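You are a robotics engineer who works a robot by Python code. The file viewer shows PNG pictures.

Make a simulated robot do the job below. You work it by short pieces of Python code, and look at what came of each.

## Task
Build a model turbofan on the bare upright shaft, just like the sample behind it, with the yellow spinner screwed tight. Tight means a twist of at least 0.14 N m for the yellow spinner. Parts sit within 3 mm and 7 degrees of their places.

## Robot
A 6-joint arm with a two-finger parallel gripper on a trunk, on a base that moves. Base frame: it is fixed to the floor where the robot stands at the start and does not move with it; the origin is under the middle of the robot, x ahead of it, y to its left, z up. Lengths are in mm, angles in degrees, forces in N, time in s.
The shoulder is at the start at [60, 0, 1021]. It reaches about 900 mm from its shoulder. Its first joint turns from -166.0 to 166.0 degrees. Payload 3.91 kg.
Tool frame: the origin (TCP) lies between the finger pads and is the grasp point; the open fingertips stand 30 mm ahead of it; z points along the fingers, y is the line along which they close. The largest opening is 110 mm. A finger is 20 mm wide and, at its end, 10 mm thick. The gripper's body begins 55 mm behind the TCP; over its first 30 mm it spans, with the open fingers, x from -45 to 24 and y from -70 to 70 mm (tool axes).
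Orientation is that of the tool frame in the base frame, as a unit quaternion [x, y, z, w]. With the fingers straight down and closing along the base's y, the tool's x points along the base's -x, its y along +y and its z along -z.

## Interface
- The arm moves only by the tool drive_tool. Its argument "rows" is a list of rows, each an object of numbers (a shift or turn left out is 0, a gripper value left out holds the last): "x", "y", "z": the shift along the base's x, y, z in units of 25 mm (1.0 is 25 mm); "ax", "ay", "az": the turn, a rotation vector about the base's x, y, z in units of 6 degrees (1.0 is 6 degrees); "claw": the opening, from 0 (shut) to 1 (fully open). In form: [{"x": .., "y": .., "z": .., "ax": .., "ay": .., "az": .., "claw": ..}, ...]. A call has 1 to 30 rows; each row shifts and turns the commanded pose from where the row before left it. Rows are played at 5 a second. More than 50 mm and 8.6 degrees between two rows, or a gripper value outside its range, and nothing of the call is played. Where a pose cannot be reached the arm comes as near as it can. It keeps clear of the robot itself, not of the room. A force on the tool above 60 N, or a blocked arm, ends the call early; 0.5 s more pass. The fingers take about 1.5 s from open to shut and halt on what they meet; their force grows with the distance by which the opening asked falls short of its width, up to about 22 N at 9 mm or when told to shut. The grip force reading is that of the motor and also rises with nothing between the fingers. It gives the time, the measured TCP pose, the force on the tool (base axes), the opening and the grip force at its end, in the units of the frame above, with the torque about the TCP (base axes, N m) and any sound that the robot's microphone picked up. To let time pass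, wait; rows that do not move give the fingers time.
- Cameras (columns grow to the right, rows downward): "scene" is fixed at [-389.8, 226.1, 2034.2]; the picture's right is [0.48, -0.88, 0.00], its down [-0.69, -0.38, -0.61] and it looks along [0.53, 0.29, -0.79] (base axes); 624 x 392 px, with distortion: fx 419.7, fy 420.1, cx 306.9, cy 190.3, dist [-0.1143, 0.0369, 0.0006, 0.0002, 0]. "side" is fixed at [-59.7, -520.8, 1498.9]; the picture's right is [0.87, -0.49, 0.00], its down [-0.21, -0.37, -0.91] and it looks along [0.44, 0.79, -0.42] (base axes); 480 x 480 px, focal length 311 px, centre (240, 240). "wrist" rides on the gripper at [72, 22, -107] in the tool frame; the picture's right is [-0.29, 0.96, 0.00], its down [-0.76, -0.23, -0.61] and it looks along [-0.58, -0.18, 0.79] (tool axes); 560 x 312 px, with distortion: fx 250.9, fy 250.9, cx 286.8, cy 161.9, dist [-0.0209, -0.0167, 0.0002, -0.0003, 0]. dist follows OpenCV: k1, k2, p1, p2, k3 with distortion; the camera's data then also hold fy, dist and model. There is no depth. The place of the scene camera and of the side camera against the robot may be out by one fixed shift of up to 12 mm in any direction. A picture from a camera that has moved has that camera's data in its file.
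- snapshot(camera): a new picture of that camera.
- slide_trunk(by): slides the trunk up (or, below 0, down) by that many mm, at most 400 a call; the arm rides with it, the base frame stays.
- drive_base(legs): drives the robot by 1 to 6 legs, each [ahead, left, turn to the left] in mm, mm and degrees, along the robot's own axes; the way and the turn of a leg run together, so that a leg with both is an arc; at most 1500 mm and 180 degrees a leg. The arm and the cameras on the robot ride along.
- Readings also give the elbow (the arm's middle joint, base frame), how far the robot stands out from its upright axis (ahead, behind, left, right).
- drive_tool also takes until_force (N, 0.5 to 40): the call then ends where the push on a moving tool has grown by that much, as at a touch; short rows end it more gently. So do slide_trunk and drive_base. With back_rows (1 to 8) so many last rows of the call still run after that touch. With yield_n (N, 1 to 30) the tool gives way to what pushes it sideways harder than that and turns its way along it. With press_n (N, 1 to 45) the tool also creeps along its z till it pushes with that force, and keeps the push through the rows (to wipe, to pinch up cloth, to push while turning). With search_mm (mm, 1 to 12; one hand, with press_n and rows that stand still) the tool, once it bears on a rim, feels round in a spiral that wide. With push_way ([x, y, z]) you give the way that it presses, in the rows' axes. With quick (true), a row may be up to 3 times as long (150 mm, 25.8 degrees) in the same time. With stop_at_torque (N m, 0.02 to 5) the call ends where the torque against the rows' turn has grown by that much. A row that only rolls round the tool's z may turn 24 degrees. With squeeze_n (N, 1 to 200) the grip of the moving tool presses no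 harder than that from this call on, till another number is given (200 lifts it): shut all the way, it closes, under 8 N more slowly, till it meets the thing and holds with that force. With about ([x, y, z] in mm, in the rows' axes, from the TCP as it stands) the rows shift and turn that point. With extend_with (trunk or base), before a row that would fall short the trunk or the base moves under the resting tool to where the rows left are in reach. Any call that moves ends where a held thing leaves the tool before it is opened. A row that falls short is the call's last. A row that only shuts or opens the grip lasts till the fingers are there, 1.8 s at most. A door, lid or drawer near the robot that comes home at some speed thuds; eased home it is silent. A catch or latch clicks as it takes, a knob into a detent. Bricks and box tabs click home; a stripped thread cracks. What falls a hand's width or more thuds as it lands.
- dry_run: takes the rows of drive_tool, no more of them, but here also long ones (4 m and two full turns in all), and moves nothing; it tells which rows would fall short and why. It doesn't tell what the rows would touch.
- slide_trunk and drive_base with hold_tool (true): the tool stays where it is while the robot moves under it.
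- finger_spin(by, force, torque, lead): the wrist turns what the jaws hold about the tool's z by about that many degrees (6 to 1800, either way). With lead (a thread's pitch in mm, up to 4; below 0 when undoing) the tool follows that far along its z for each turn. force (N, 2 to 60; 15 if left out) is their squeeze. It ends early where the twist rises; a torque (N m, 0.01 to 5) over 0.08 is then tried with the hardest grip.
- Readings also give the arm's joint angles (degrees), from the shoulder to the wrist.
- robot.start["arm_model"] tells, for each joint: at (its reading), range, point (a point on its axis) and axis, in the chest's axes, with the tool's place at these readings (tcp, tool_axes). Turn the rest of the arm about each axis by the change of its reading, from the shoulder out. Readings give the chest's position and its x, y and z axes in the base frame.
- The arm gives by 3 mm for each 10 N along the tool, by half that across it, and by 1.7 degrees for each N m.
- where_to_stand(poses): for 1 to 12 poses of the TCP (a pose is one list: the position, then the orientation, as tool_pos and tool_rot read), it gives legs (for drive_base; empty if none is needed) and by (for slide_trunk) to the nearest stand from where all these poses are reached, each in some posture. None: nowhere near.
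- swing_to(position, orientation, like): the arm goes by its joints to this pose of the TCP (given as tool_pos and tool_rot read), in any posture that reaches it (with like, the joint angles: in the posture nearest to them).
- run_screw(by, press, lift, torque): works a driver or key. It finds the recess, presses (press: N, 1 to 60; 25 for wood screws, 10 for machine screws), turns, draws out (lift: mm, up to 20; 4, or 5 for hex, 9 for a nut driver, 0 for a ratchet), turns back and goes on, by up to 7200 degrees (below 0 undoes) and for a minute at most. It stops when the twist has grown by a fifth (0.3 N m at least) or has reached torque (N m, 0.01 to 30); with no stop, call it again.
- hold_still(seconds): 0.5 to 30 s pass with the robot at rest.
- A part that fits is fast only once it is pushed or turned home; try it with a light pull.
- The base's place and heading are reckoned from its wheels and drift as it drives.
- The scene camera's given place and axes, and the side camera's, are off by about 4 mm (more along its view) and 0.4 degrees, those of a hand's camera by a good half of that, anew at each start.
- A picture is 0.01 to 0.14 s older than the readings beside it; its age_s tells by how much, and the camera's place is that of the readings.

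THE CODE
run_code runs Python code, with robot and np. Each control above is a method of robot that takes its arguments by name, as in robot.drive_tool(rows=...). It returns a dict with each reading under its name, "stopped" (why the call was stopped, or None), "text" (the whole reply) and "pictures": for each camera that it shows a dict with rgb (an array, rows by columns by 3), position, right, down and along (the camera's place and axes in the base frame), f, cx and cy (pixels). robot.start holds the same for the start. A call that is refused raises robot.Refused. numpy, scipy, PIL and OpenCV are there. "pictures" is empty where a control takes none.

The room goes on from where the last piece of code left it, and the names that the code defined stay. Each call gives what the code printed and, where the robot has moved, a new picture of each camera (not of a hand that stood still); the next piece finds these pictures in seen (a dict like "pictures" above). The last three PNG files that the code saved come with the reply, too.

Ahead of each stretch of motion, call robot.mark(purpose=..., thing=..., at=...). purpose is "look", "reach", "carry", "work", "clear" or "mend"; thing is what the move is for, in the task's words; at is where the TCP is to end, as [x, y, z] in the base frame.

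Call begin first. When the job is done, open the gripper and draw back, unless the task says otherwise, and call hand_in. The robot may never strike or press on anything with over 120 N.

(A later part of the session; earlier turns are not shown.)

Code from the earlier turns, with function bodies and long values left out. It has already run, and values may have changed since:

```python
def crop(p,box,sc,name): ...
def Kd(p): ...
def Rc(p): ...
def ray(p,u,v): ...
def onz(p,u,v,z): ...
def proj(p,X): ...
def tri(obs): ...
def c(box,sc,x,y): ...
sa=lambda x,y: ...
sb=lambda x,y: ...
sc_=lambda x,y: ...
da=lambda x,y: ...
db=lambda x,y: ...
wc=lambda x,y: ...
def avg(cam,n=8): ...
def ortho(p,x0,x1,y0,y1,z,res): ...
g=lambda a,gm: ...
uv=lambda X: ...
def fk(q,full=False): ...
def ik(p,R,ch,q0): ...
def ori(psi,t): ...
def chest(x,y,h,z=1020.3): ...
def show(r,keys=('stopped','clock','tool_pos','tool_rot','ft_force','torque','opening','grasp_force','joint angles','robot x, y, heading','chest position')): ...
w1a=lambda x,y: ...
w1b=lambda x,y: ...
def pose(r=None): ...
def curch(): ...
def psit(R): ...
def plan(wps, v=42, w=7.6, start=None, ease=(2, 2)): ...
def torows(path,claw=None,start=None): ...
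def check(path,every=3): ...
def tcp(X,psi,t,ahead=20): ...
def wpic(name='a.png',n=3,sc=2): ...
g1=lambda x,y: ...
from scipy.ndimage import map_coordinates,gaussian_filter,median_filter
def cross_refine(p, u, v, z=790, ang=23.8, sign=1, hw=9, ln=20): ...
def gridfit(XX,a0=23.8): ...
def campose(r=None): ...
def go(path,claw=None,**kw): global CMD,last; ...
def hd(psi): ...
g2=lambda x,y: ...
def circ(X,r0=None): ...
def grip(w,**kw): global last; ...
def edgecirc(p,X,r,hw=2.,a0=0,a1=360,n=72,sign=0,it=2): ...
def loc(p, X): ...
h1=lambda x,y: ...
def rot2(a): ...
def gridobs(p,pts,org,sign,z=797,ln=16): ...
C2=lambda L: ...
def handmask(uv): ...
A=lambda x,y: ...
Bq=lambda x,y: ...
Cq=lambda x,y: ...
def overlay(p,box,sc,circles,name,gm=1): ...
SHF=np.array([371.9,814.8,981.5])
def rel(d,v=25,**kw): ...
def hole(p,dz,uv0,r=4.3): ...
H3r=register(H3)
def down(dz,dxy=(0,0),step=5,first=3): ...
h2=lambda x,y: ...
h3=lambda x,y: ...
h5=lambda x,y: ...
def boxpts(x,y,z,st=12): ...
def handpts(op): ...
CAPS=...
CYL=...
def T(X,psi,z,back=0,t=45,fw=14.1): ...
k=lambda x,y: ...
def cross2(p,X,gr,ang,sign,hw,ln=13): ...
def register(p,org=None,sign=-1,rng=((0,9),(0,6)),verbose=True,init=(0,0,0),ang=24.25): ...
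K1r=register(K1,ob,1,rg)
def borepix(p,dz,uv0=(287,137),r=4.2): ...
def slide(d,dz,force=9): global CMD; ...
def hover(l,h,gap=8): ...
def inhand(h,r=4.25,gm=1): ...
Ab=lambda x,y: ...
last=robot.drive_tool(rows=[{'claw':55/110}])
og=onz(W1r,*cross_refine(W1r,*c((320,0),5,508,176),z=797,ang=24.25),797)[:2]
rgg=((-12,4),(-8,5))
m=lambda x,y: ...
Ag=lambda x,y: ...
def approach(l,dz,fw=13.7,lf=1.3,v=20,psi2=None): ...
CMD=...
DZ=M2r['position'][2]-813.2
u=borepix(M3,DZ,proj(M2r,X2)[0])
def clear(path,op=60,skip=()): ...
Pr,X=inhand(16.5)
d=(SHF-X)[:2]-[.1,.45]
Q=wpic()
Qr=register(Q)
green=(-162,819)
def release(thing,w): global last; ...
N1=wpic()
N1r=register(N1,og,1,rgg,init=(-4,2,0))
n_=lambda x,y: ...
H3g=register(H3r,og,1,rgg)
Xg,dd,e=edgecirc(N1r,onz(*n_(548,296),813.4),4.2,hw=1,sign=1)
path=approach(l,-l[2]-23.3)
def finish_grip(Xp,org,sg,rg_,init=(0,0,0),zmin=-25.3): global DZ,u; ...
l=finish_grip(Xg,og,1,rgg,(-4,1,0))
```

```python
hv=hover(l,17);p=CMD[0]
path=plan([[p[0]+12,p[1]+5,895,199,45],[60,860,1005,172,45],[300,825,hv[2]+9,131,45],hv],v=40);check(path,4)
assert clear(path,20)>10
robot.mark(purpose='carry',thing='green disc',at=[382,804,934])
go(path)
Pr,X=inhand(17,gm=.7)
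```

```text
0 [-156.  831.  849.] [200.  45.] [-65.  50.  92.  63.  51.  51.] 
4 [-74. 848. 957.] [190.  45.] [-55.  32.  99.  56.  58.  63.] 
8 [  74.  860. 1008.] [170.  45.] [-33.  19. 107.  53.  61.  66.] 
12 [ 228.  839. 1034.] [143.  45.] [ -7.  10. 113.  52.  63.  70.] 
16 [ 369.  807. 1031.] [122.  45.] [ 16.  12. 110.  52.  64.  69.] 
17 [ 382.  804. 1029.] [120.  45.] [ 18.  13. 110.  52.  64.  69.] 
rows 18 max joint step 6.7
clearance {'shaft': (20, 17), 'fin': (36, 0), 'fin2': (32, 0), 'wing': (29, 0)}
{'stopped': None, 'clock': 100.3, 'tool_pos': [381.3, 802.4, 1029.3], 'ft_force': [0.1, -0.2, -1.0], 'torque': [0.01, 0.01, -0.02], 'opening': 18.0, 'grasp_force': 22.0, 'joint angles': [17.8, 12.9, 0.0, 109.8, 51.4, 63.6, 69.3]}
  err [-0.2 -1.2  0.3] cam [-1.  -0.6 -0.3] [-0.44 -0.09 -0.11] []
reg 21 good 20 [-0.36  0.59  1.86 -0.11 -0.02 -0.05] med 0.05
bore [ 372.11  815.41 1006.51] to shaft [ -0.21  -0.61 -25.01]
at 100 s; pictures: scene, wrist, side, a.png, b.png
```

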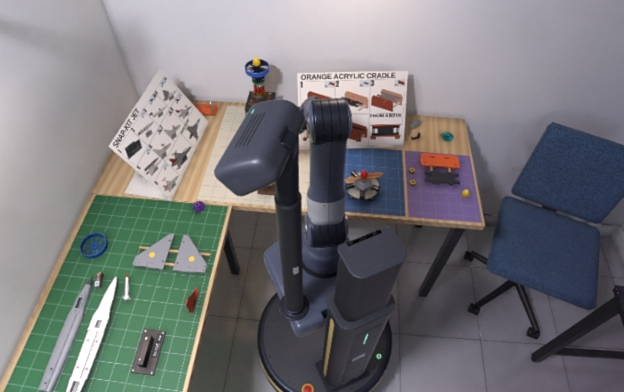

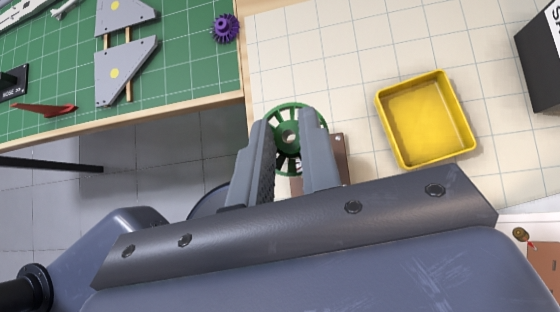

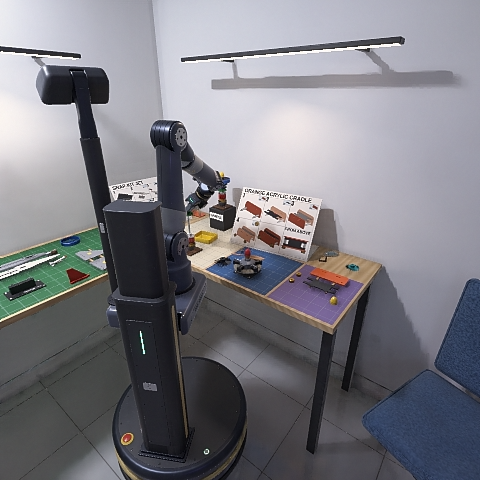

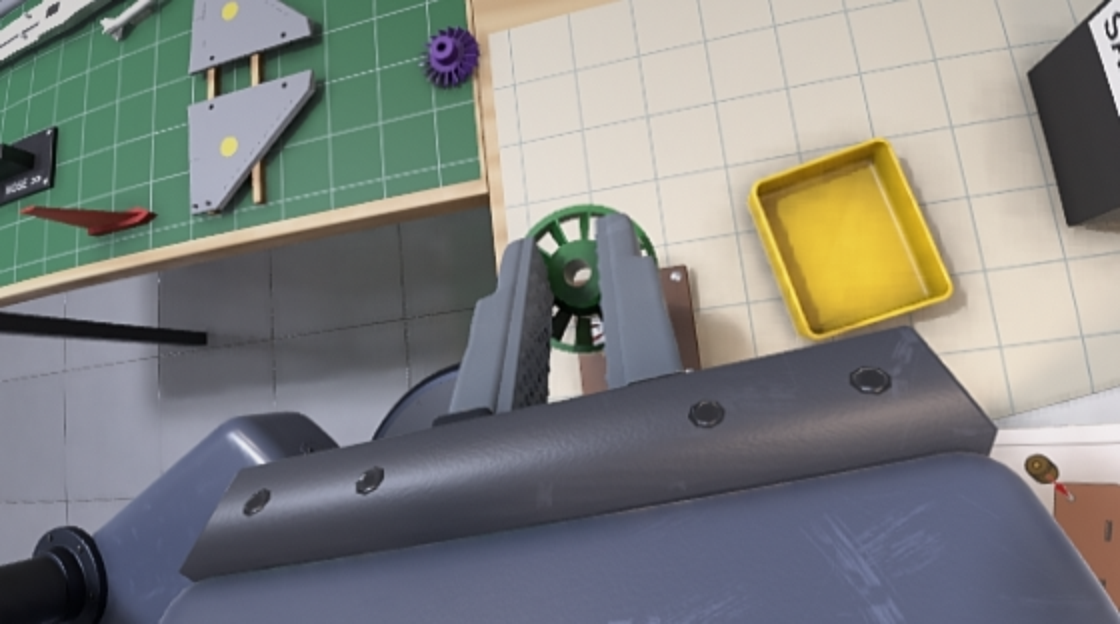

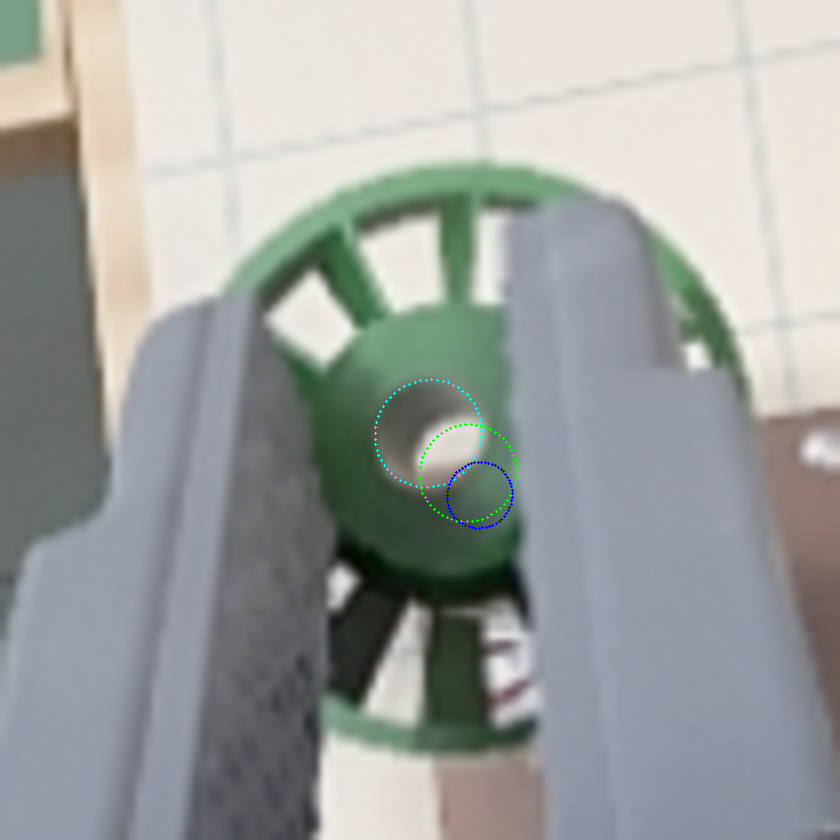

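```python
DZ+=1.6;X=hole(Pr,DZ,u);d=(SHF-X)[:2]-[.1,.2];print(d)
slide(d,X[2]-15-894+3.5)
Q=wpic();Qr=register(Q);print(hole(Qr,DZ,u))
purple=(162.5,988)
for ps in(120,130,140):
    path=plan([[396,780,975,120,45],[358,797,1034,121,45],[240,880,1000,(ps+120)/2,45],T(purple,ps,868,22)],v=40);print(ps,clear(path,34))
check(path,3)
```

```text
[ 0.10398217 -1.03410216]
{'stopped': "stopped in row 18: the force on the tool changed by as much as was asked; the commanded pose now lies on the row's line, as far along as the tool got", 'clock': 105.4, 'tool_pos': [383.6, 801.4, 933.3], 'ft_force': [0.5, -0.1, 1.6], 'torque': [0.01, 0.02, 0.0], 'opening': 18.1, 'grasp_force': 21.9, 'joint angles': [18.1, 25.9, 0.0, 115.5, 60.9, 53.3, 50.9]}
  err [ 1.6 -1.2  3.7] cam [-0.9 -0.8  4.4] [-0.35 -0.02  0.01] ["stopped in row 18: the force on the tool changed by as much as was asked; the commanded pose now lies on the row's line, as far along as the tool got"]
reg 14 good 14 [-1.06  0.9   1.03 -0.11 -0.18  0.06] med 0.02
[372.03904271 814.54130457 909.28040119]
clearance {'shaft': (9, 1)}
120 9
clearance {'shaft': (9, 1)}
130 9
clearance {'shaft': (9, 1)}
140 9
0 [387. 795. 942.] [120.  45.] [ 20.  25. 115.  59.  55.  52.] 
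3 [ 370.  791. 1027.] [121.  45.] [ 18.  11. 112.  52.  64.  68.] 
6 [ 278.  847. 1018.] [126.  45.] [ -1.  10. 115.  56.  53.  74.] 
9 [213. 914. 964.] [134.  45.] [-16.  24. 110.  65.  44.  67.] 
12 [191. 960. 879.] [139.  45.] [-21.  41. 103.  75.  42.  53.] 
13 [190. 965. 868.] [140.  45.] [-21.  43. 102.  76.  42.  52.] 
rows 14 max joint step 6.8
at 105 s; pictures: scene, wrist, side, a.png
```

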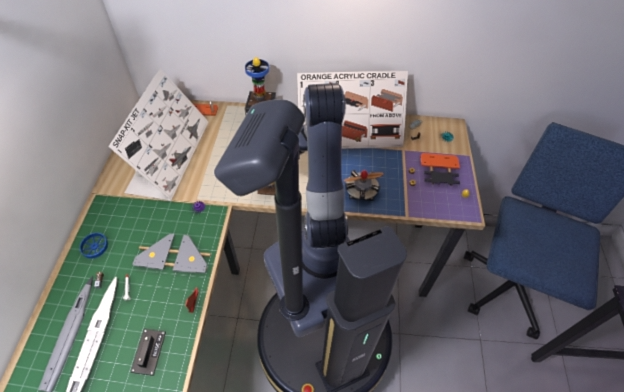

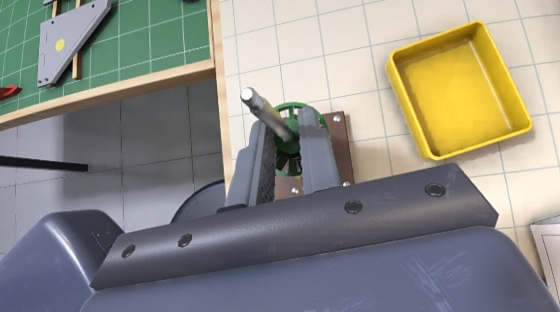

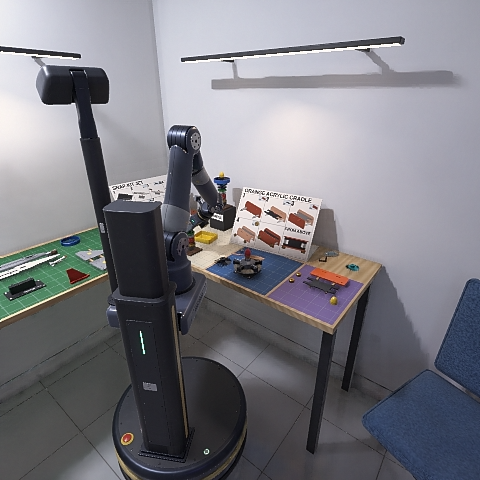

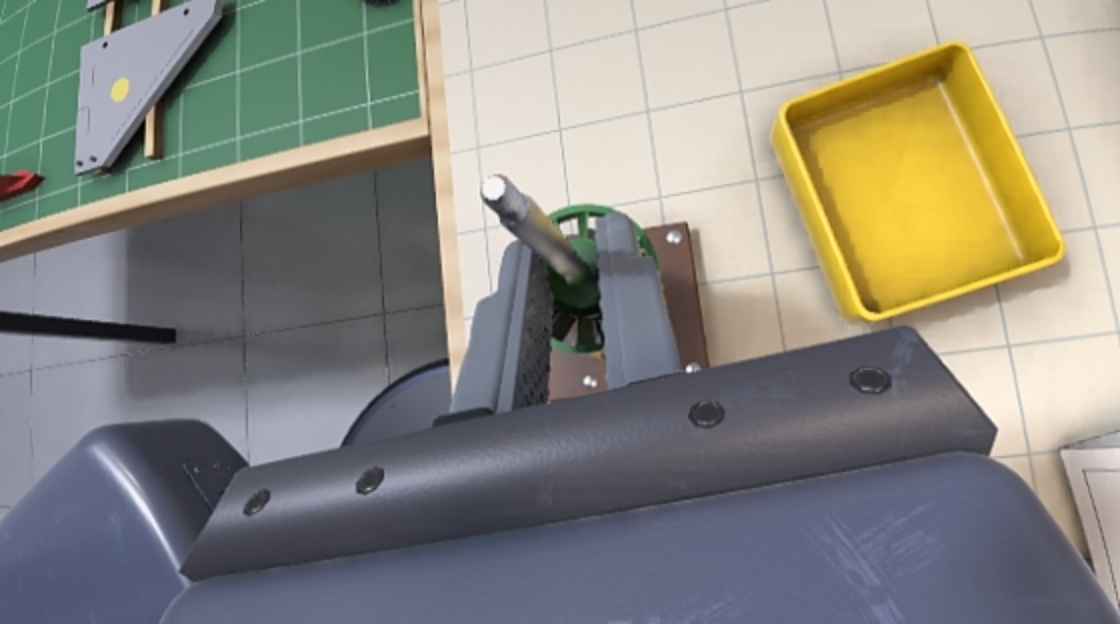

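```python
path=plan([[396,780,975,120,45],[358,797,1034,120,45],[240,880,1000,121,45],T(purple,122,868,22)],v=40);check(path,4)
assert clear(path,34)>8
release('green disc',34)
robot.mark(purpose='reach',thing='purple disc',at=[170,976,835])
go(path)
O1=wpic();crop(g(O1['rgb'],.7),(240,75,340,175),9,'b.png')
O1r=register(O1,og,1,rgg,init=(-3,2,0))
def findbore(p,X0,r=4.2,R=12):
    gr=p['rgb'].astype(float).mean(2);best=None;t=np.linspace(0,2*np.pi,24,endpoint=False);ring=np.c_[np.cos(t),np.sin(t),0*t]
    for dx in np.arange(-R,R+.1,1):
        for dy in np.arange(-R,R+.1,1):
            X=np.array(X0,float)+[dx,dy,0];q=proj(p,np.vstack([X+ring*(r-1.2),X+ring*(r+1.5)]));v=map_coordinates(gr,[q[:,1],q[:,0]],order=1)
            sc=np.percentile(v[24:]-v[:24],25)
            if best is None or sc>best[0]:best=(sc,X)
    return edgecirc(p,best[1],r,hw=1.3,sign=1)
Xp,dd,e=findbore(O1r,[159,990,813]);print(Xp,dd,e,loc(O1r,Xp))
print(tri([(O1r,*proj(O1r,Xp)[0]),Ag(210,286),(H3g,*c((0,0),2,440,41))]))
```

```text
0 [387. 795. 942.] [120.  45.] [ 20.  25. 115.  59.  55.  52.] 
4 [ 340.  807. 1033.] [120.  45.] [ 12.   8. 115.  53.  60.  72.] 
8 [228. 892. 990.] [121.  45.] [-15.  15. 116.  66.  38.  76.] 
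12 [183. 953. 879.] [122.  45.] [-26.  37. 112.  99.  29.  46.] 
13 [182. 957. 868.] [122.  45.] [-26.  39. 111. 102.  29.  43.] 
rows 14 max joint step 10.0
clearance {'shaft': (9, 1)}
{'stopped': None, 'opening': 34.0, 'ft_force': [0.2, 0.0, -0.7]}
{'stopped': None, 'clock': 109.7, 'tool_pos': [181.7, 957.5, 869.6], 'ft_force': [0.3, -0.5, 0.1], 'torque': [0.0, -0.01, -0.01], 'opening': 34.0, 'grasp_force': 0.1, 'joint angles': [-25.8, 39.2, 0.0, 110.9, 101.6, 29.2, 43.8]}
  err [0.1 0.1 1.6] cam [ 0.6 -1.   1.5] [-0.29 -0.09 -0.03] []
reg 15 good 15 [-0.15  0.45  0.83 -0.14 -0.21  0.05] med 0.05
[158.66 989.93 813.  ] 8.32 0.07 [ 37.65   0.87 -57.27]
(array([159. , 990.9, 811.3]), [1.0, 0.4, 1.2])
at 110 s; pictures: scene, wrist, side, a.png, b.png
```

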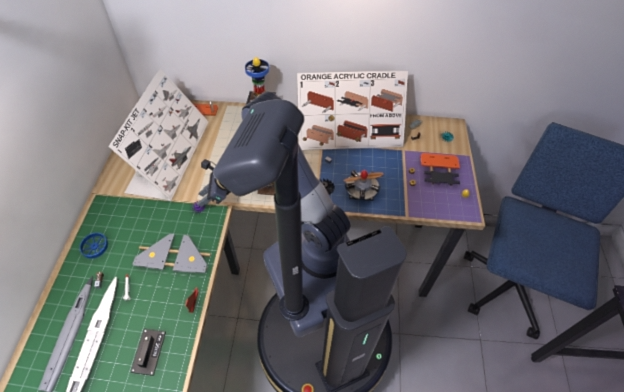

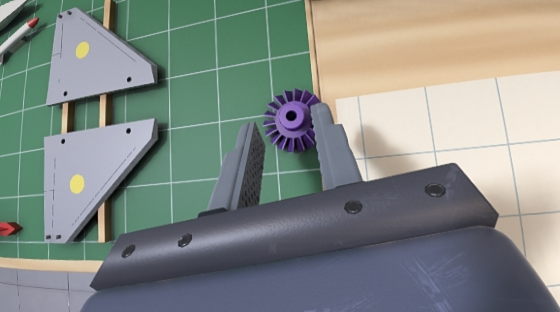

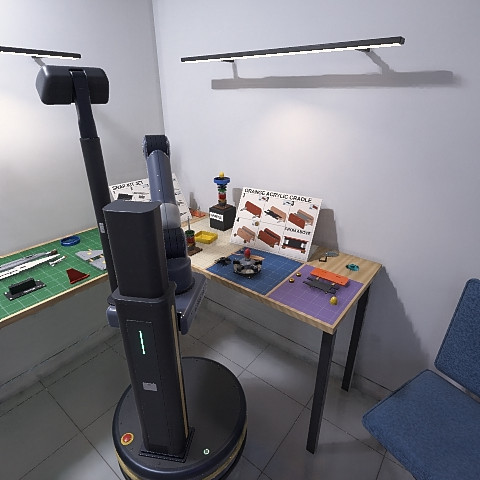

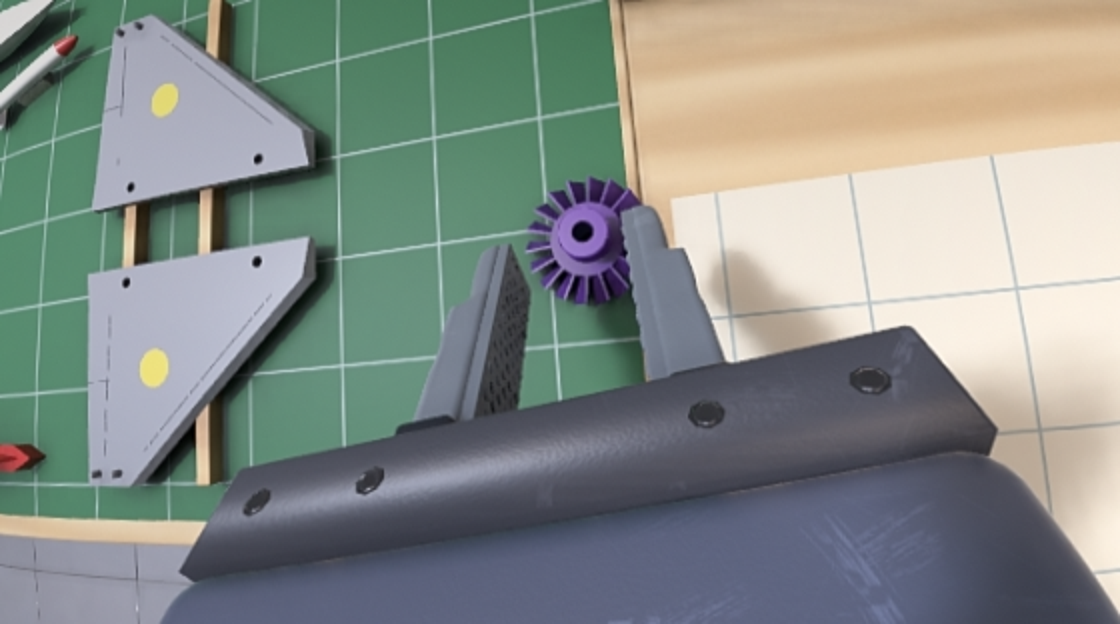

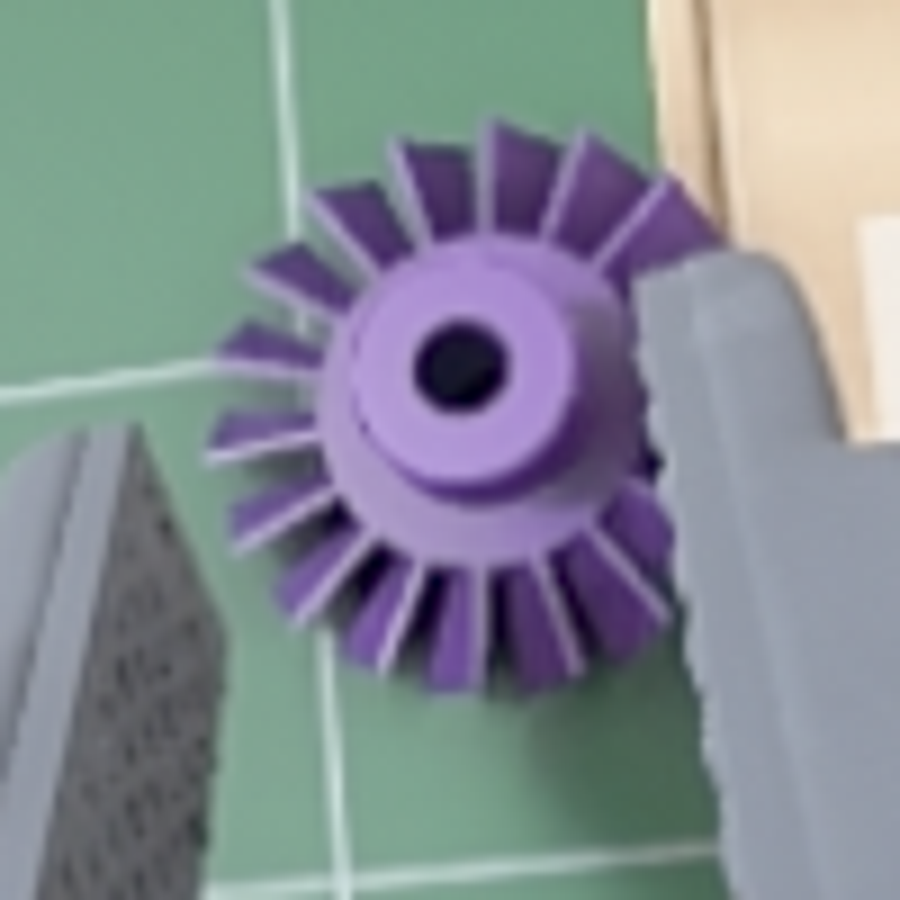

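```python
l=loc(O1r,Xp);path=approach(l,-l[2]-23.6,fw=13.3);assert clear(path,34)>10
go(path)
l=finish_grip(Xp,og,1,rgg,(-3,2,0))
assert 16<last['opening']<21
hv=hover(l,17);p=CMD[0]
path=plan([[p[0]+8,p[1]-8,895,122,45],[240,905,1012,121,45],[325,838,hv[2]+9,120,45],hv],v=38);check(path,4)
assert clear(path,20)>10
robot.mark(purpose='carry',thing='purple disc',at=[382,804,950])
go(path)
Pr,X=inhand(17,gm=.7)
```

```text
clearance {'shaft': (59, 4)}
{'stopped': None, 'clock': 111.1, 'tool_pos': [170.5, 977.3, 836.2], 'ft_force': [-0.6, 0.2, 0.5], 'torque': [0.01, 0.0, -0.01], 'opening': 34.0, 'grasp_force': 0.0, 'joint angles': [-28.2, 46.1, 0.0, 107.1, 109.5, 28.9, 37.2]}
  err [ 1.4 -1.   1.9] cam [ 2.2 -0.9 -0.2] [-0.27 -0.05 -0.08] []
reg 8 good 8 [-1.05  0.77  2.23 -0.3  -0.11  0.14] med 0.08
[158.76 990.1  813.  ] [ 13.74   1.52 -23.3 ]
{'stopped': None, 'clock': 111.9, 'tool_pos': [170.7, 977.3, 836.5], 'ft_force': [-1.4, 0.1, 0.0], 'torque': [-0.02, -0.01, -0.02], 'opening': 19.0, 'grasp_force': 21.9}
bore in hand [ 13.99   1.34 -23.37] 8.4 0.05
150.03479037110048 [287.73026514 136.16613183]
0 [170. 978. 846.] [122.  45.] [-29.  45. 107. 108.  28.  39.] 
4 [203. 943. 966.] [122.  45.] [-22.  24. 111.  73.  32.  75.] 
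8 [ 293.  861. 1033.] [120.  45.] [ -2.  10. 113.  56.  50.  80.] 
12 [ 381.  804. 1028.] [120.  45.] [ 18.  13. 110.  52.  63.  69.] 
rows 13 max joint step 10.7
clearance {'shaft': (19, 12)}
{'stopped': None, 'clock': 115.6, 'tool_pos': [380.9, 802.6, 1029.2], 'ft_force': [-0.2, 0.3, -0.1], 'torque': [-0.01, 0.01, -0.01], 'opening': 19.0, 'grasp_force': 21.9, 'joint angles': [18.0, 13.0, 0.0, 110.1, 51.8, 63.6, 68.5]}
  err [-0.4 -1.5  1. ] cam [ 0.8 -1.  -1. ] [-0.05 -0.01 -0.01] []
reg 20 good 20 [-1.95 -0.01  2.   -0.11 -0.    0.01] med 0.04
bore [ 372.25  814.54 1005.76] to shaft [ -0.35   0.26 -24.26]
at 116 s; pictures: scene, wrist, side, c.png, a.png, b.png
```

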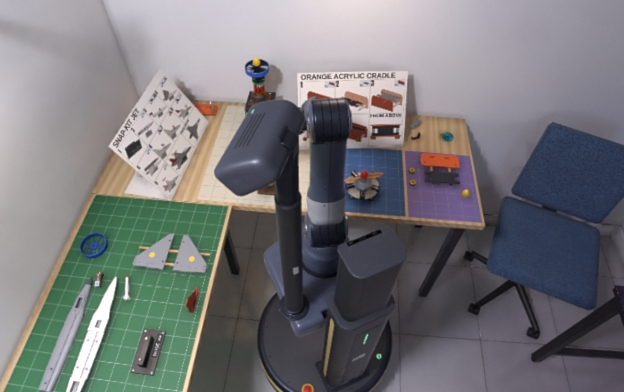

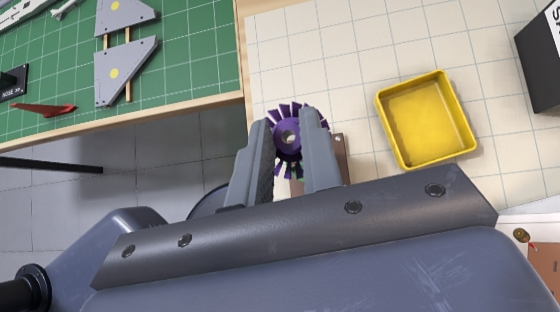

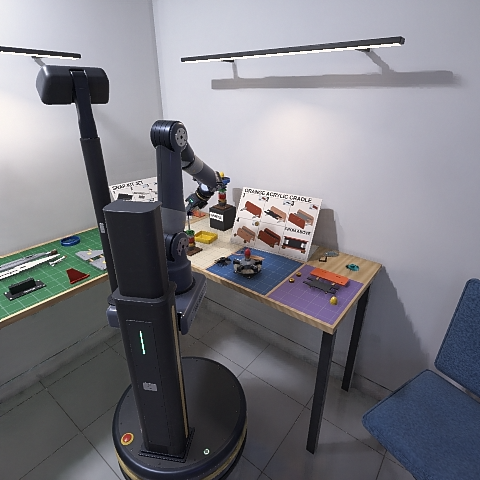

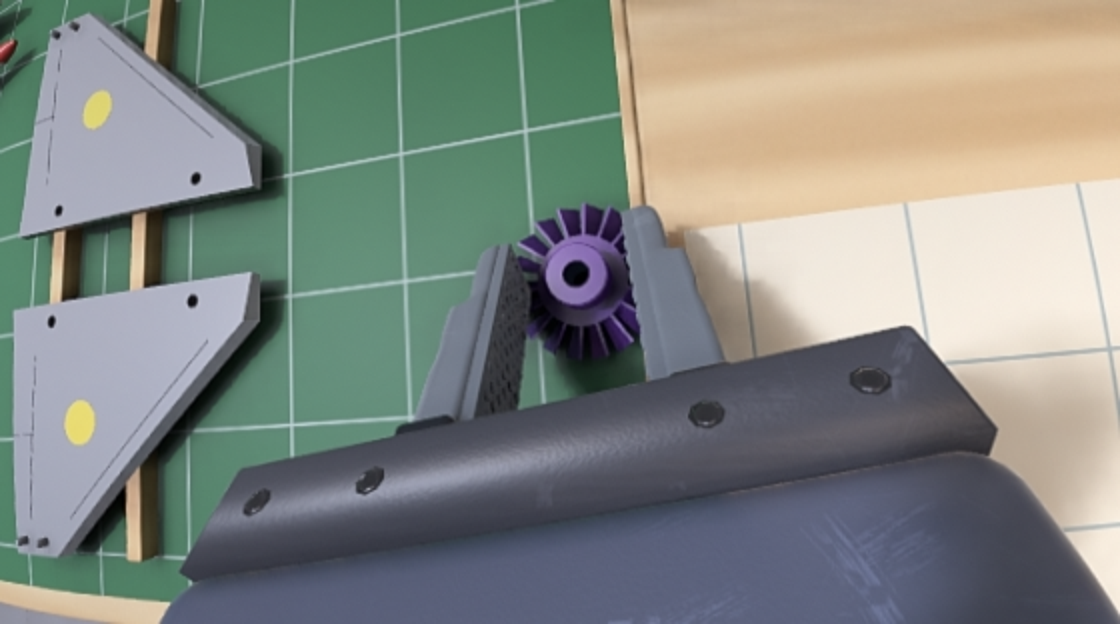

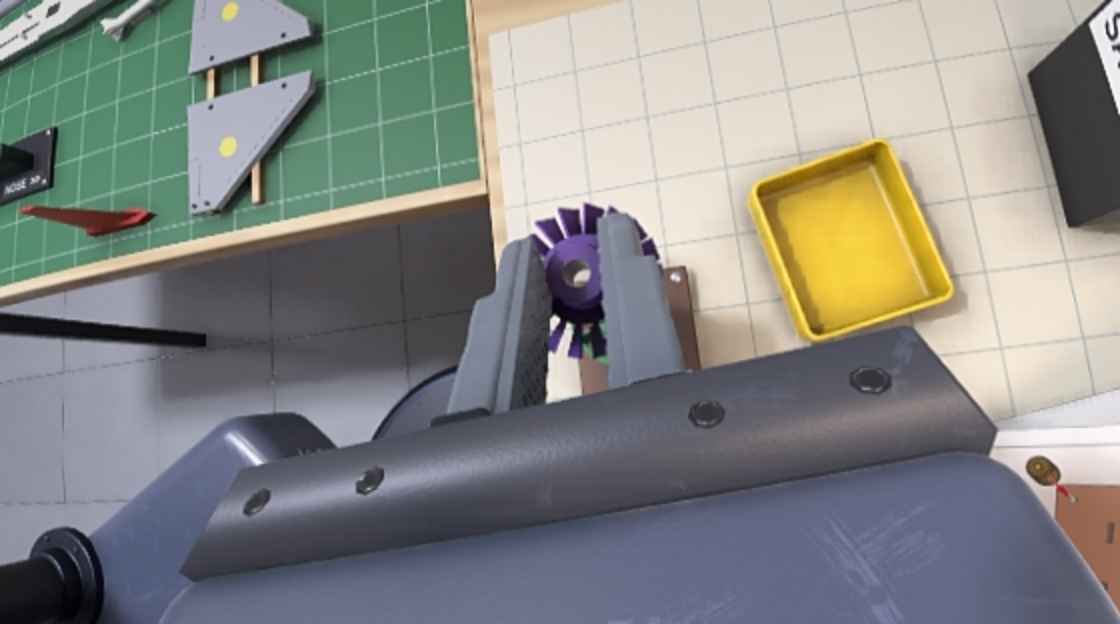

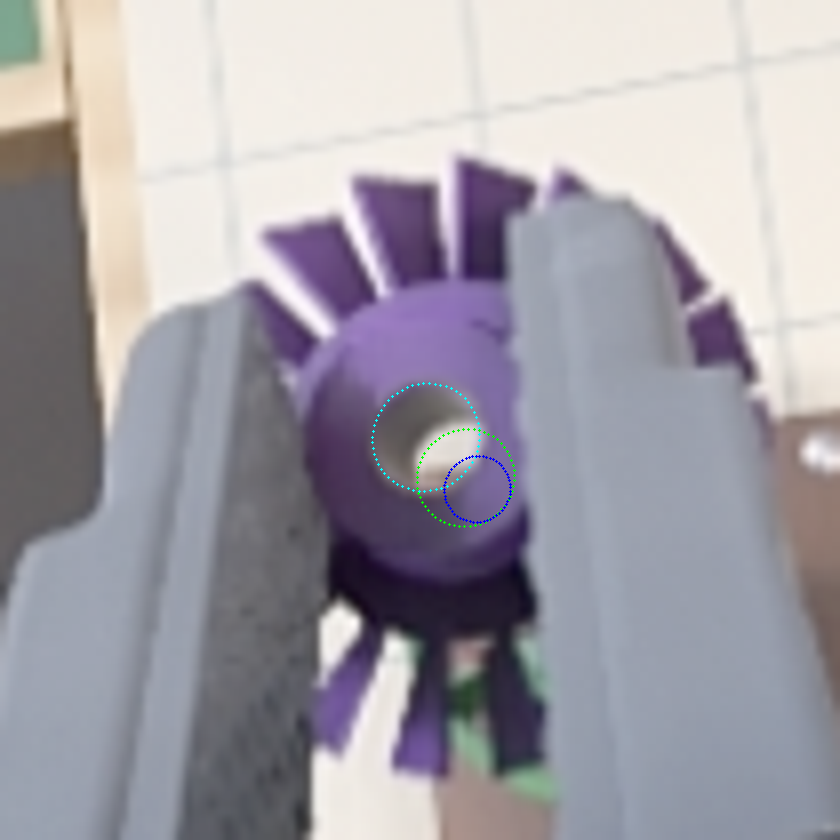

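```python
d=(SHF-X)[:2]-[0,.45];print(d)
slide(d,X[2]-16.5-909.3+3.5)
Q=wpic();Qr=register(Q);print(hole(Qr,DZ,u))
teal=(965,316)
print('orange',tri([sb(800,268),db(895,292)]),tri([sb(668,330),db(662,258)]),[onz(K1r,*c((0,0),2,905,263),z) for z in(815,825)])
CYL['orange']=(795,310,85,828);CYL['lkey']=(900,430,35,835)
path=plan([[400,774,990,119,45],[450,700,1020,106,45],[640,470,1005,62,45],[850,315,935,24,45],T(teal,16,868,22)],v=41);check(path,2);print(clear(path,34))
print(robot.dry_run(rows=torows(path+[(np.array(T(teal,16,834)[:3]),ori(16,45))]))['text'])
```

```text
[-0.35199889 -0.18903802]
{'stopped': "stopped in row 15: the force on the tool changed by as much as was asked; the commanded pose now lies on the row's line, as far along as the tool got", 'clock': 120.0, 'tool_pos': [382.7, 803.8, 949.6], 'ft_force': [-0.6, -2.4, 2.5], 'torque': [-0.04, -0.01, -0.01], 'opening': 19.0, 'grasp_force': 22.4, 'joint angles': [18.1, 23.6, 0.0, 114.9, 59.4, 54.8, 53.7]}
  err [ 1.4 -0.1  4.9] cam [ 1.  -1.3  3.9] [-0.    0.08  0.01] ["stopped in row 15: the force on the tool changed by as much as was asked; the commanded pose now lies on the row's line, as far along as the tool got"]
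reg 16 good 15 [-3.01  1.25  1.76 -0.21 -0.06 -0.16] med 0.05
[371.96122623 814.94256075 926.82535791]
orange (array([949.4, 291.9, 735.1]), [11.8, 11.8]) (array([777.5, 352. , 792.7]), [0.4, 0.4]) [array([743.98481146, 356.66431856, 815.        ]), array([739.37955543, 356.95125976, 825.        ])]
0 [385. 798. 960.] [120.  45.] [ 19.  22. 115.  58.  56.  56.] 
2 [ 412.  756. 1002.] [117.  45.] [ 28.  15. 113.  51.  65.  60.] 
4 [ 455.  693. 1020.] [105.  45.] [ 42.  12. 114.  50.  68.  62.] 
6 [ 502.  630. 1018.] [93. 45.] [ 55.  13. 112.  49.  69.  61.] 
8 [ 550.  568. 1015.] [82. 45.] [ 65.  17. 107.  50.  68.  62.] 
10 [ 602.  508. 1009.] [70. 45.] [ 72.  23. 101.  51.  66.  65.] 
12 [ 658.  453. 1002.] [58. 45.] [76. 29. 94. 52. 62. 71.] 
14 [714. 399. 989.] [47. 45.] [79. 36. 85. 54. 57. 78.] 
16 [773. 351. 969.] [36. 45.] [80. 44. 75. 54. 51. 86.] 
18 [839. 318. 941.] [25. 45.] [78. 53. 63. 51. 44. 98.] 
20 [902. 307. 895.] [18. 45.] [ 76.  65.  49.  47.  39. 109.] 
22 [930. 306. 868.] [16. 45.] [ 74.  71.  41.  44.  38. 115.] 
rows 23 max joint step 7.1
clearance {'shaft': (10, 1), 'orange': (47, 22)}
10
every row is in reach
at 120 s; pictures: scene, wrist, side, a.png
```

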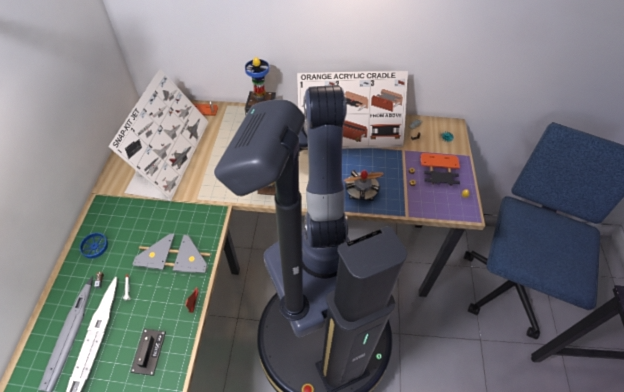

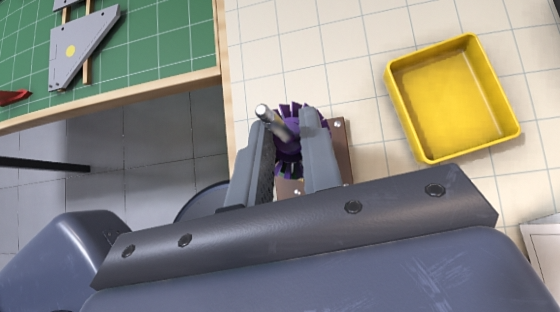

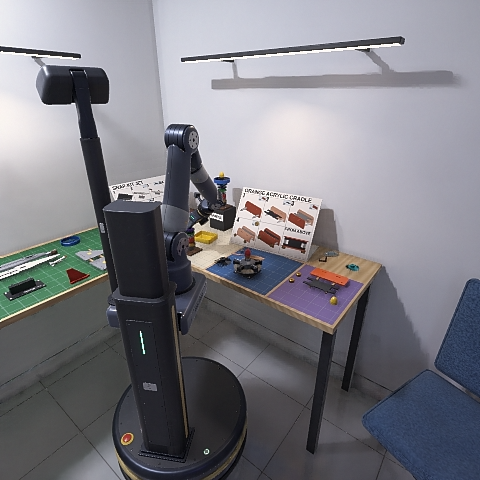

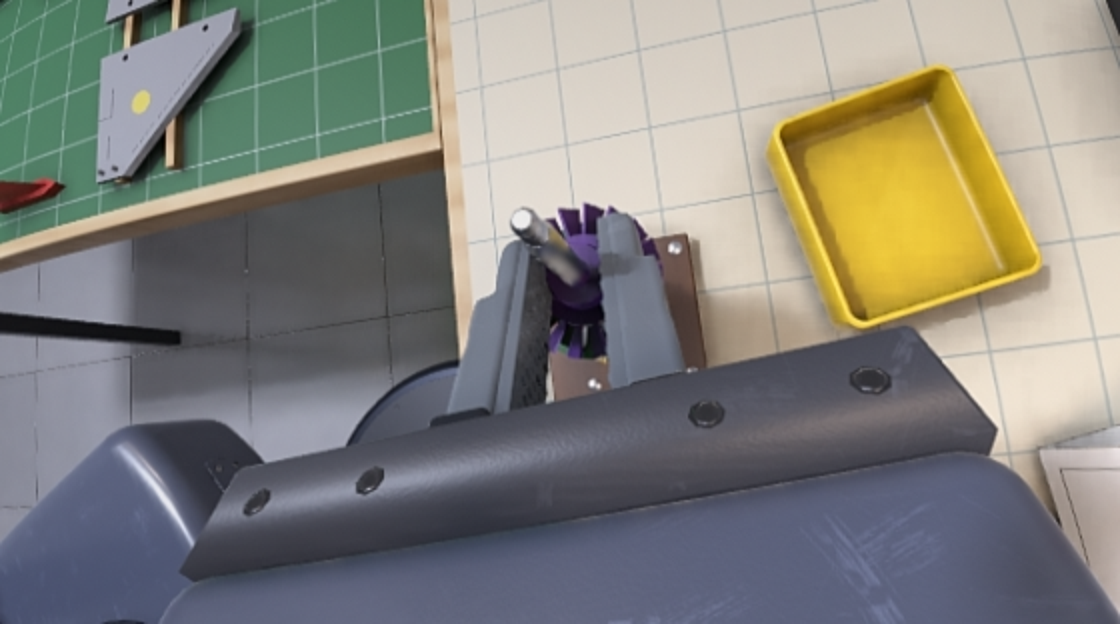

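```python
release('purple disc',34)
robot.mark(purpose='reach',thing='teal disc',at=[951,312,835])
go(path)
T1=wpic();crop(g(T1['rgb'],.7),(240,75,340,175),9,'b.png')
Xt,dd,e=findbore(T1,[965,316,810],R=14);print(Xt,dd,e,loc(T1,Xt))
```

```text
{'stopped': None, 'opening': 34.1, 'ft_force': [-0.9, -1.2, 1.1]}
{'stopped': None, 'clock': 126.1, 'tool_pos': [931.4, 305.7, 868.0], 'ft_force': [-0.3, 0.0, -0.1], 'torque': [0.01, 0.03, 0.01], 'opening': 34.1, 'grasp_force': 0.2, 'joint angles': [74.3, 71.2, 0.0, 40.3, 43.0, 38.1, 115.9]}
  err [ 1.1 -0.3  0. ] cam [1.5 1.1 0.3] [0.02 0.26 0.07] []
[961.05 323.48 810.  ] 8.58 0.07 [ 32.71   7.95 -58.19]
at 126 s; pictures: scene, wrist, side, a.png, b.png
```

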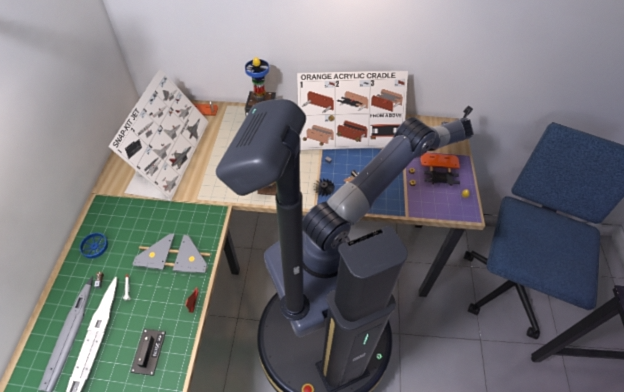

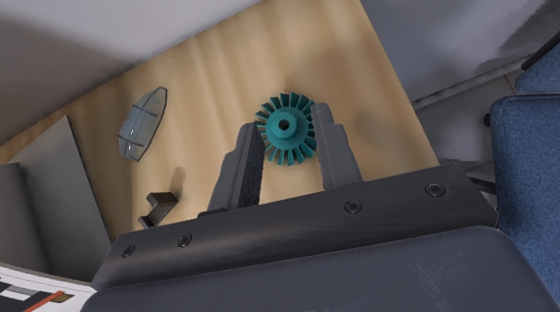

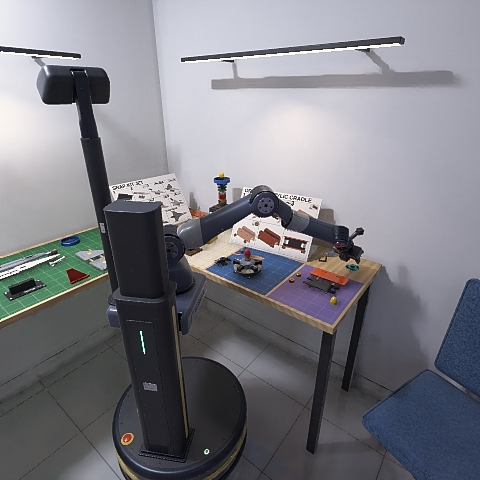

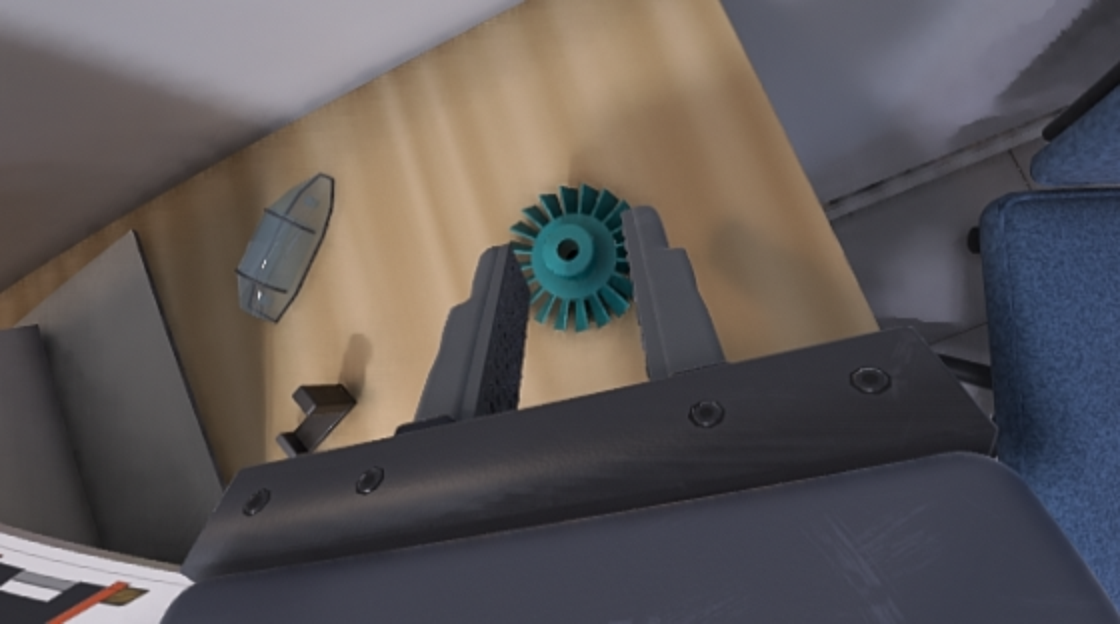

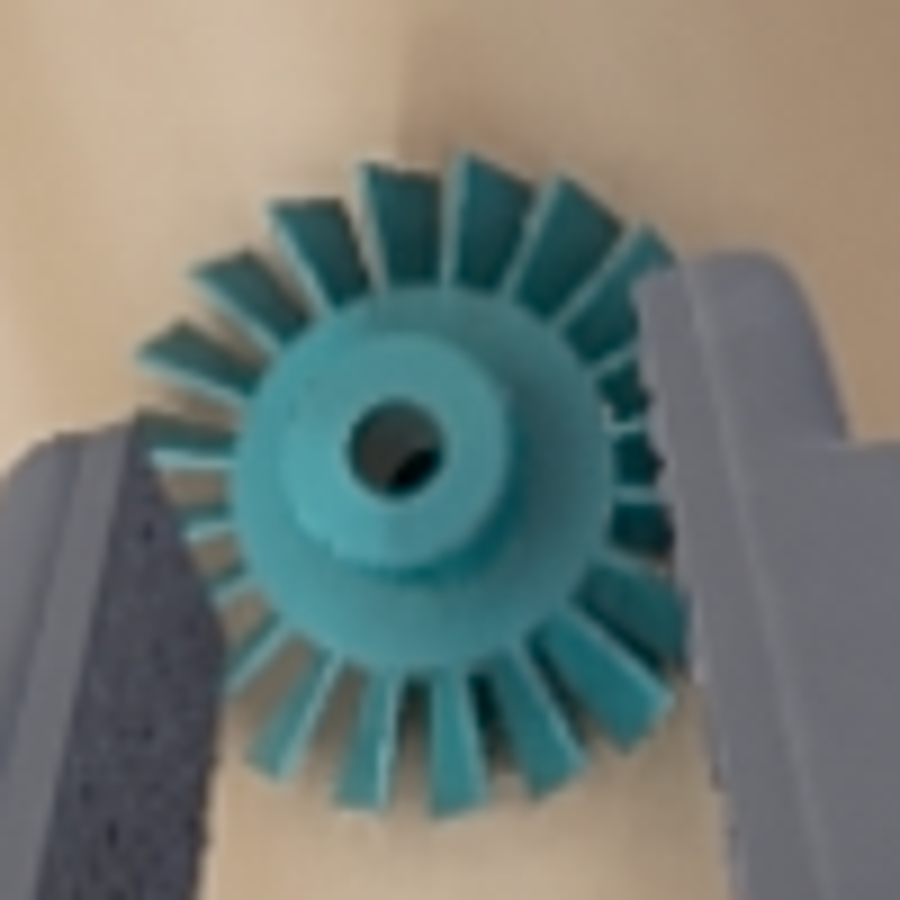

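```python
print('purple hub',edgecirc(O1r,Xp,10,hw=1),'gold hub',edgecirc(K1r,[657.46,423.91,813.7],10,hw=1),'green',edgecirc(N1r,onz(*n_(548,296),811.8),10,hw=1,a0=-60,a1=90))
print('purple',circ([onz(O1r,*c((240,75),9,*q),813.5) for q in[(352,370),(462,258),(575,365),(465,483),(385,450),(545,447),(540,283)]]))
print('teal',circ([onz(T1,*c((240,75),9,*q),813.5) for q in[(280,450),(396,333),(512,445),(398,567),(315,532),(480,528),(477,362)]]))
for z in(810,813,816):
    X=onz(T1,*proj(T1,Xt)[0],z);print(z,edgecirc(T1,X,4.2,hw=1,sign=1),edgecirc(T1,X,10,hw=1),loc(T1,X))
```

```text
purple hub (array([158.9 , 989.71, 813.  ]), np.float64(18.94), np.float64(0.31)) gold hub (array([657.4 , 424.37, 813.7 ]), np.float64(19.84), np.float64(0.41)) green (array([-174.19,  824.77,  811.8 ]), np.float64(19.76), np.float64(0.09))
purple (array([159.07, 989.68,   9.73]), np.float64(0.14))
teal (array([960.18, 322.65,  10.01]), np.float64(0.13))
810 (array([961.05, 323.48, 810.  ]), np.float64(8.58), np.float64(0.07)) (array([960.97, 323.6 , 810.  ]), np.float64(20.1), np.float64(0.19)) [ 32.71   7.95 -58.19]
813 (array([960.3 , 322.76, 813.  ]), np.float64(8.44), np.float64(0.07)) (array([960.22, 322.88, 813.  ]), np.float64(19.78), np.float64(0.19)) [ 31.79   7.47 -55.19]
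816 (array([959.55, 322.04, 816.  ]), np.float64(8.3), np.float64(0.06)) (array([959.46, 322.14, 816.  ]), np.float64(19.44), np.float64(0.18)) [ 30.87   6.98 -52.19]
at 126 s; pictures: none, as the robot has not moved
```

```python
Xt=onz(T1,*proj(T1,Xt)[0],814);l=loc(T1,Xt)
path=approach(l,31.5);assert clear(path,34)>10
go(path,until_force=3)
T2=wpic()
for dz in(148,150,152):
    X=hole(T2,dz,(288,136));X,dd,e=findbore(T2,X,R=4);print(dz,dd,edgecirc(T2,X,9.9,hw=1)[1:],loc(T2,X))
```

```text
clearance {'cradle': (57, 3), 'orange': (16, 3), 'lkey': (40, 3)}
{'stopped': None, 'clock': 128.1, 'tool_pos': [947.3, 315.3, 837.3], 'ft_force': [0.4, -0.3, 0.9], 'torque': [0.01, 0.01, -0.01], 'opening': 34.1, 'grasp_force': 0.0, 'joint angles': [73.0, 76.4, 0.0, 35.3, 42.5, 37.2, 117.2]}
  err [ 1.6 -1.4  0.8] cam [ 1.1  0.  -1. ] [0.02 0.26 0.07] []
148 8.24 (np.float64(18.94), np.float64(0.22)) [ 13.31   1.63 -21.35]
150 8.36 (np.float64(19.2), np.float64(0.21)) [ 13.81   1.95 -23.35]
152 8.46 (np.float64(19.44), np.float64(0.21)) [ 14.32   2.27 -25.35]
at 128 s; pictures: scene, wrist, side, a.png
```

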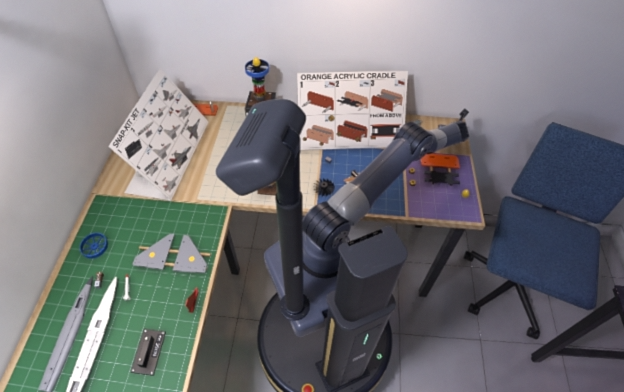

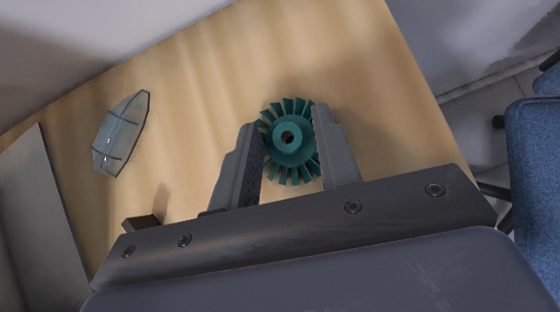

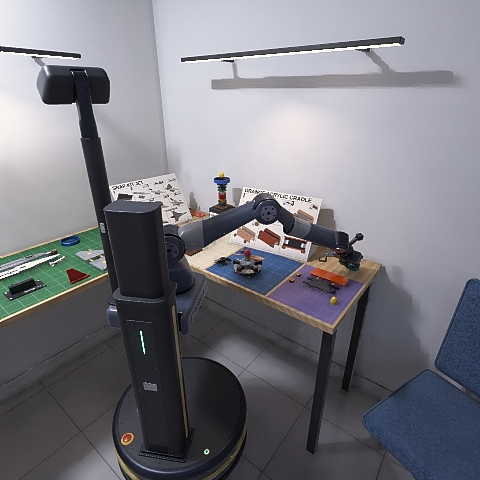

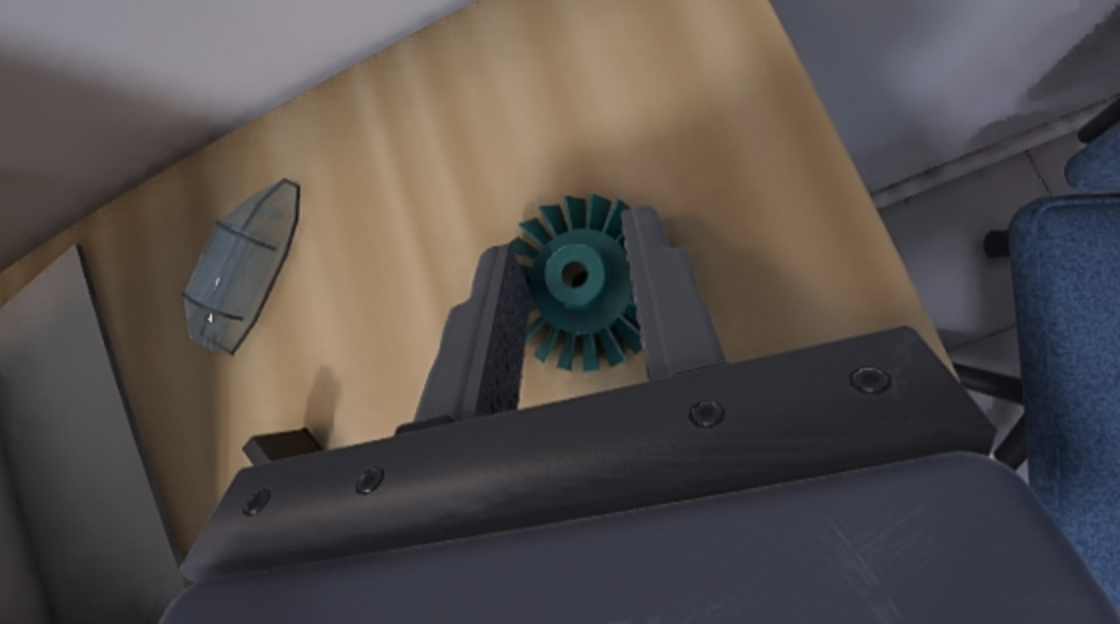

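```python
grip(0);T3=wpic('c.png');DZ=150.4;u=borepix(T3,DZ,(287.8,137));print(u)
assert 16<last['opening']<21
l=loc(T3,hole(T3,DZ,u));hv=hover(l,17);p=CMD[0]
path=plan([[p[0]-18,p[1]-5,890,17,45],[830,325,965,27,45],[630,480,1022,63,45],[460,700,hv[2]+8,105,45],hv],v=41);check(path,4)
assert clear(path,20)>10
robot.mark(purpose='carry',thing='teal disc',at=[382,804,967])
go(path)
Pr,X=inhand(17,gm=.7)
```

```text
{'stopped': None, 'clock': 128.9, 'tool_pos': [947.8, 315.7, 837.4], 'ft_force': [0.8, -0.2, -0.4], 'torque': [-0.01, -0.05, 0.0], 'opening': 18.9, 'grasp_force': 22.6}
bore in hand [ 13.32   1.12 -23.77] 8.24 0.19
[288.42293809 137.29974678]
0 [943. 315. 850.] [16. 45.] [ 73.  74.  37.  43.  37. 117.] 
4 [847. 322. 957.] [25. 45.] [ 77.  53.  61.  49.  44. 102.] 
8 [ 714.  397. 1005.] [46. 45.] [79. 34. 85. 53. 57. 80.] 
12 [ 601.  512. 1026.] [70. 45.] [ 72.  21. 101.  50.  67.  68.] 
16 [ 503.  642. 1035.] [95. 45.] [ 52.  12. 110.  48.  70.  64.] 
20 [ 405.  772. 1032.] [116.  45.] [ 24.  12. 111.  51.  65.  68.] 
22 [ 381.  805. 1029.] [120.  45.] [ 17.  13. 110.  52.  63.  69.] 
rows 23 max joint step 7.6
clearance {'shaft': (20, 22), 'orange': (20, 0), 'lkey': (43, 0)}
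{'stopped': None, 'clock': 134.7, 'tool_pos': [382.2, 804.0, 1026.5], 'ft_force': [0.5, -0.1, 0.7], 'torque': [-0.01, 0.05, 0.01], 'opening': 18.9, 'grasp_force': 22.1, 'joint angles': [17.9, 13.3, 0.0, 109.9, 51.6, 63.7, 68.8]}
  err [ 1.4 -0.6 -2.1] cam [ 0.3 -0.7 -1.9] [-0.37  0.17  0.02] []
reg 20 good 19 [-1.08 -0.02  1.98 -0.1  -0.03  0.05] med 0.04
bore [ 372.55  814.62 1004.78] to shaft [ -0.65   0.18 -23.28]
at 135 s; pictures: scene, wrist, side, c.png, a.png, b.png
```

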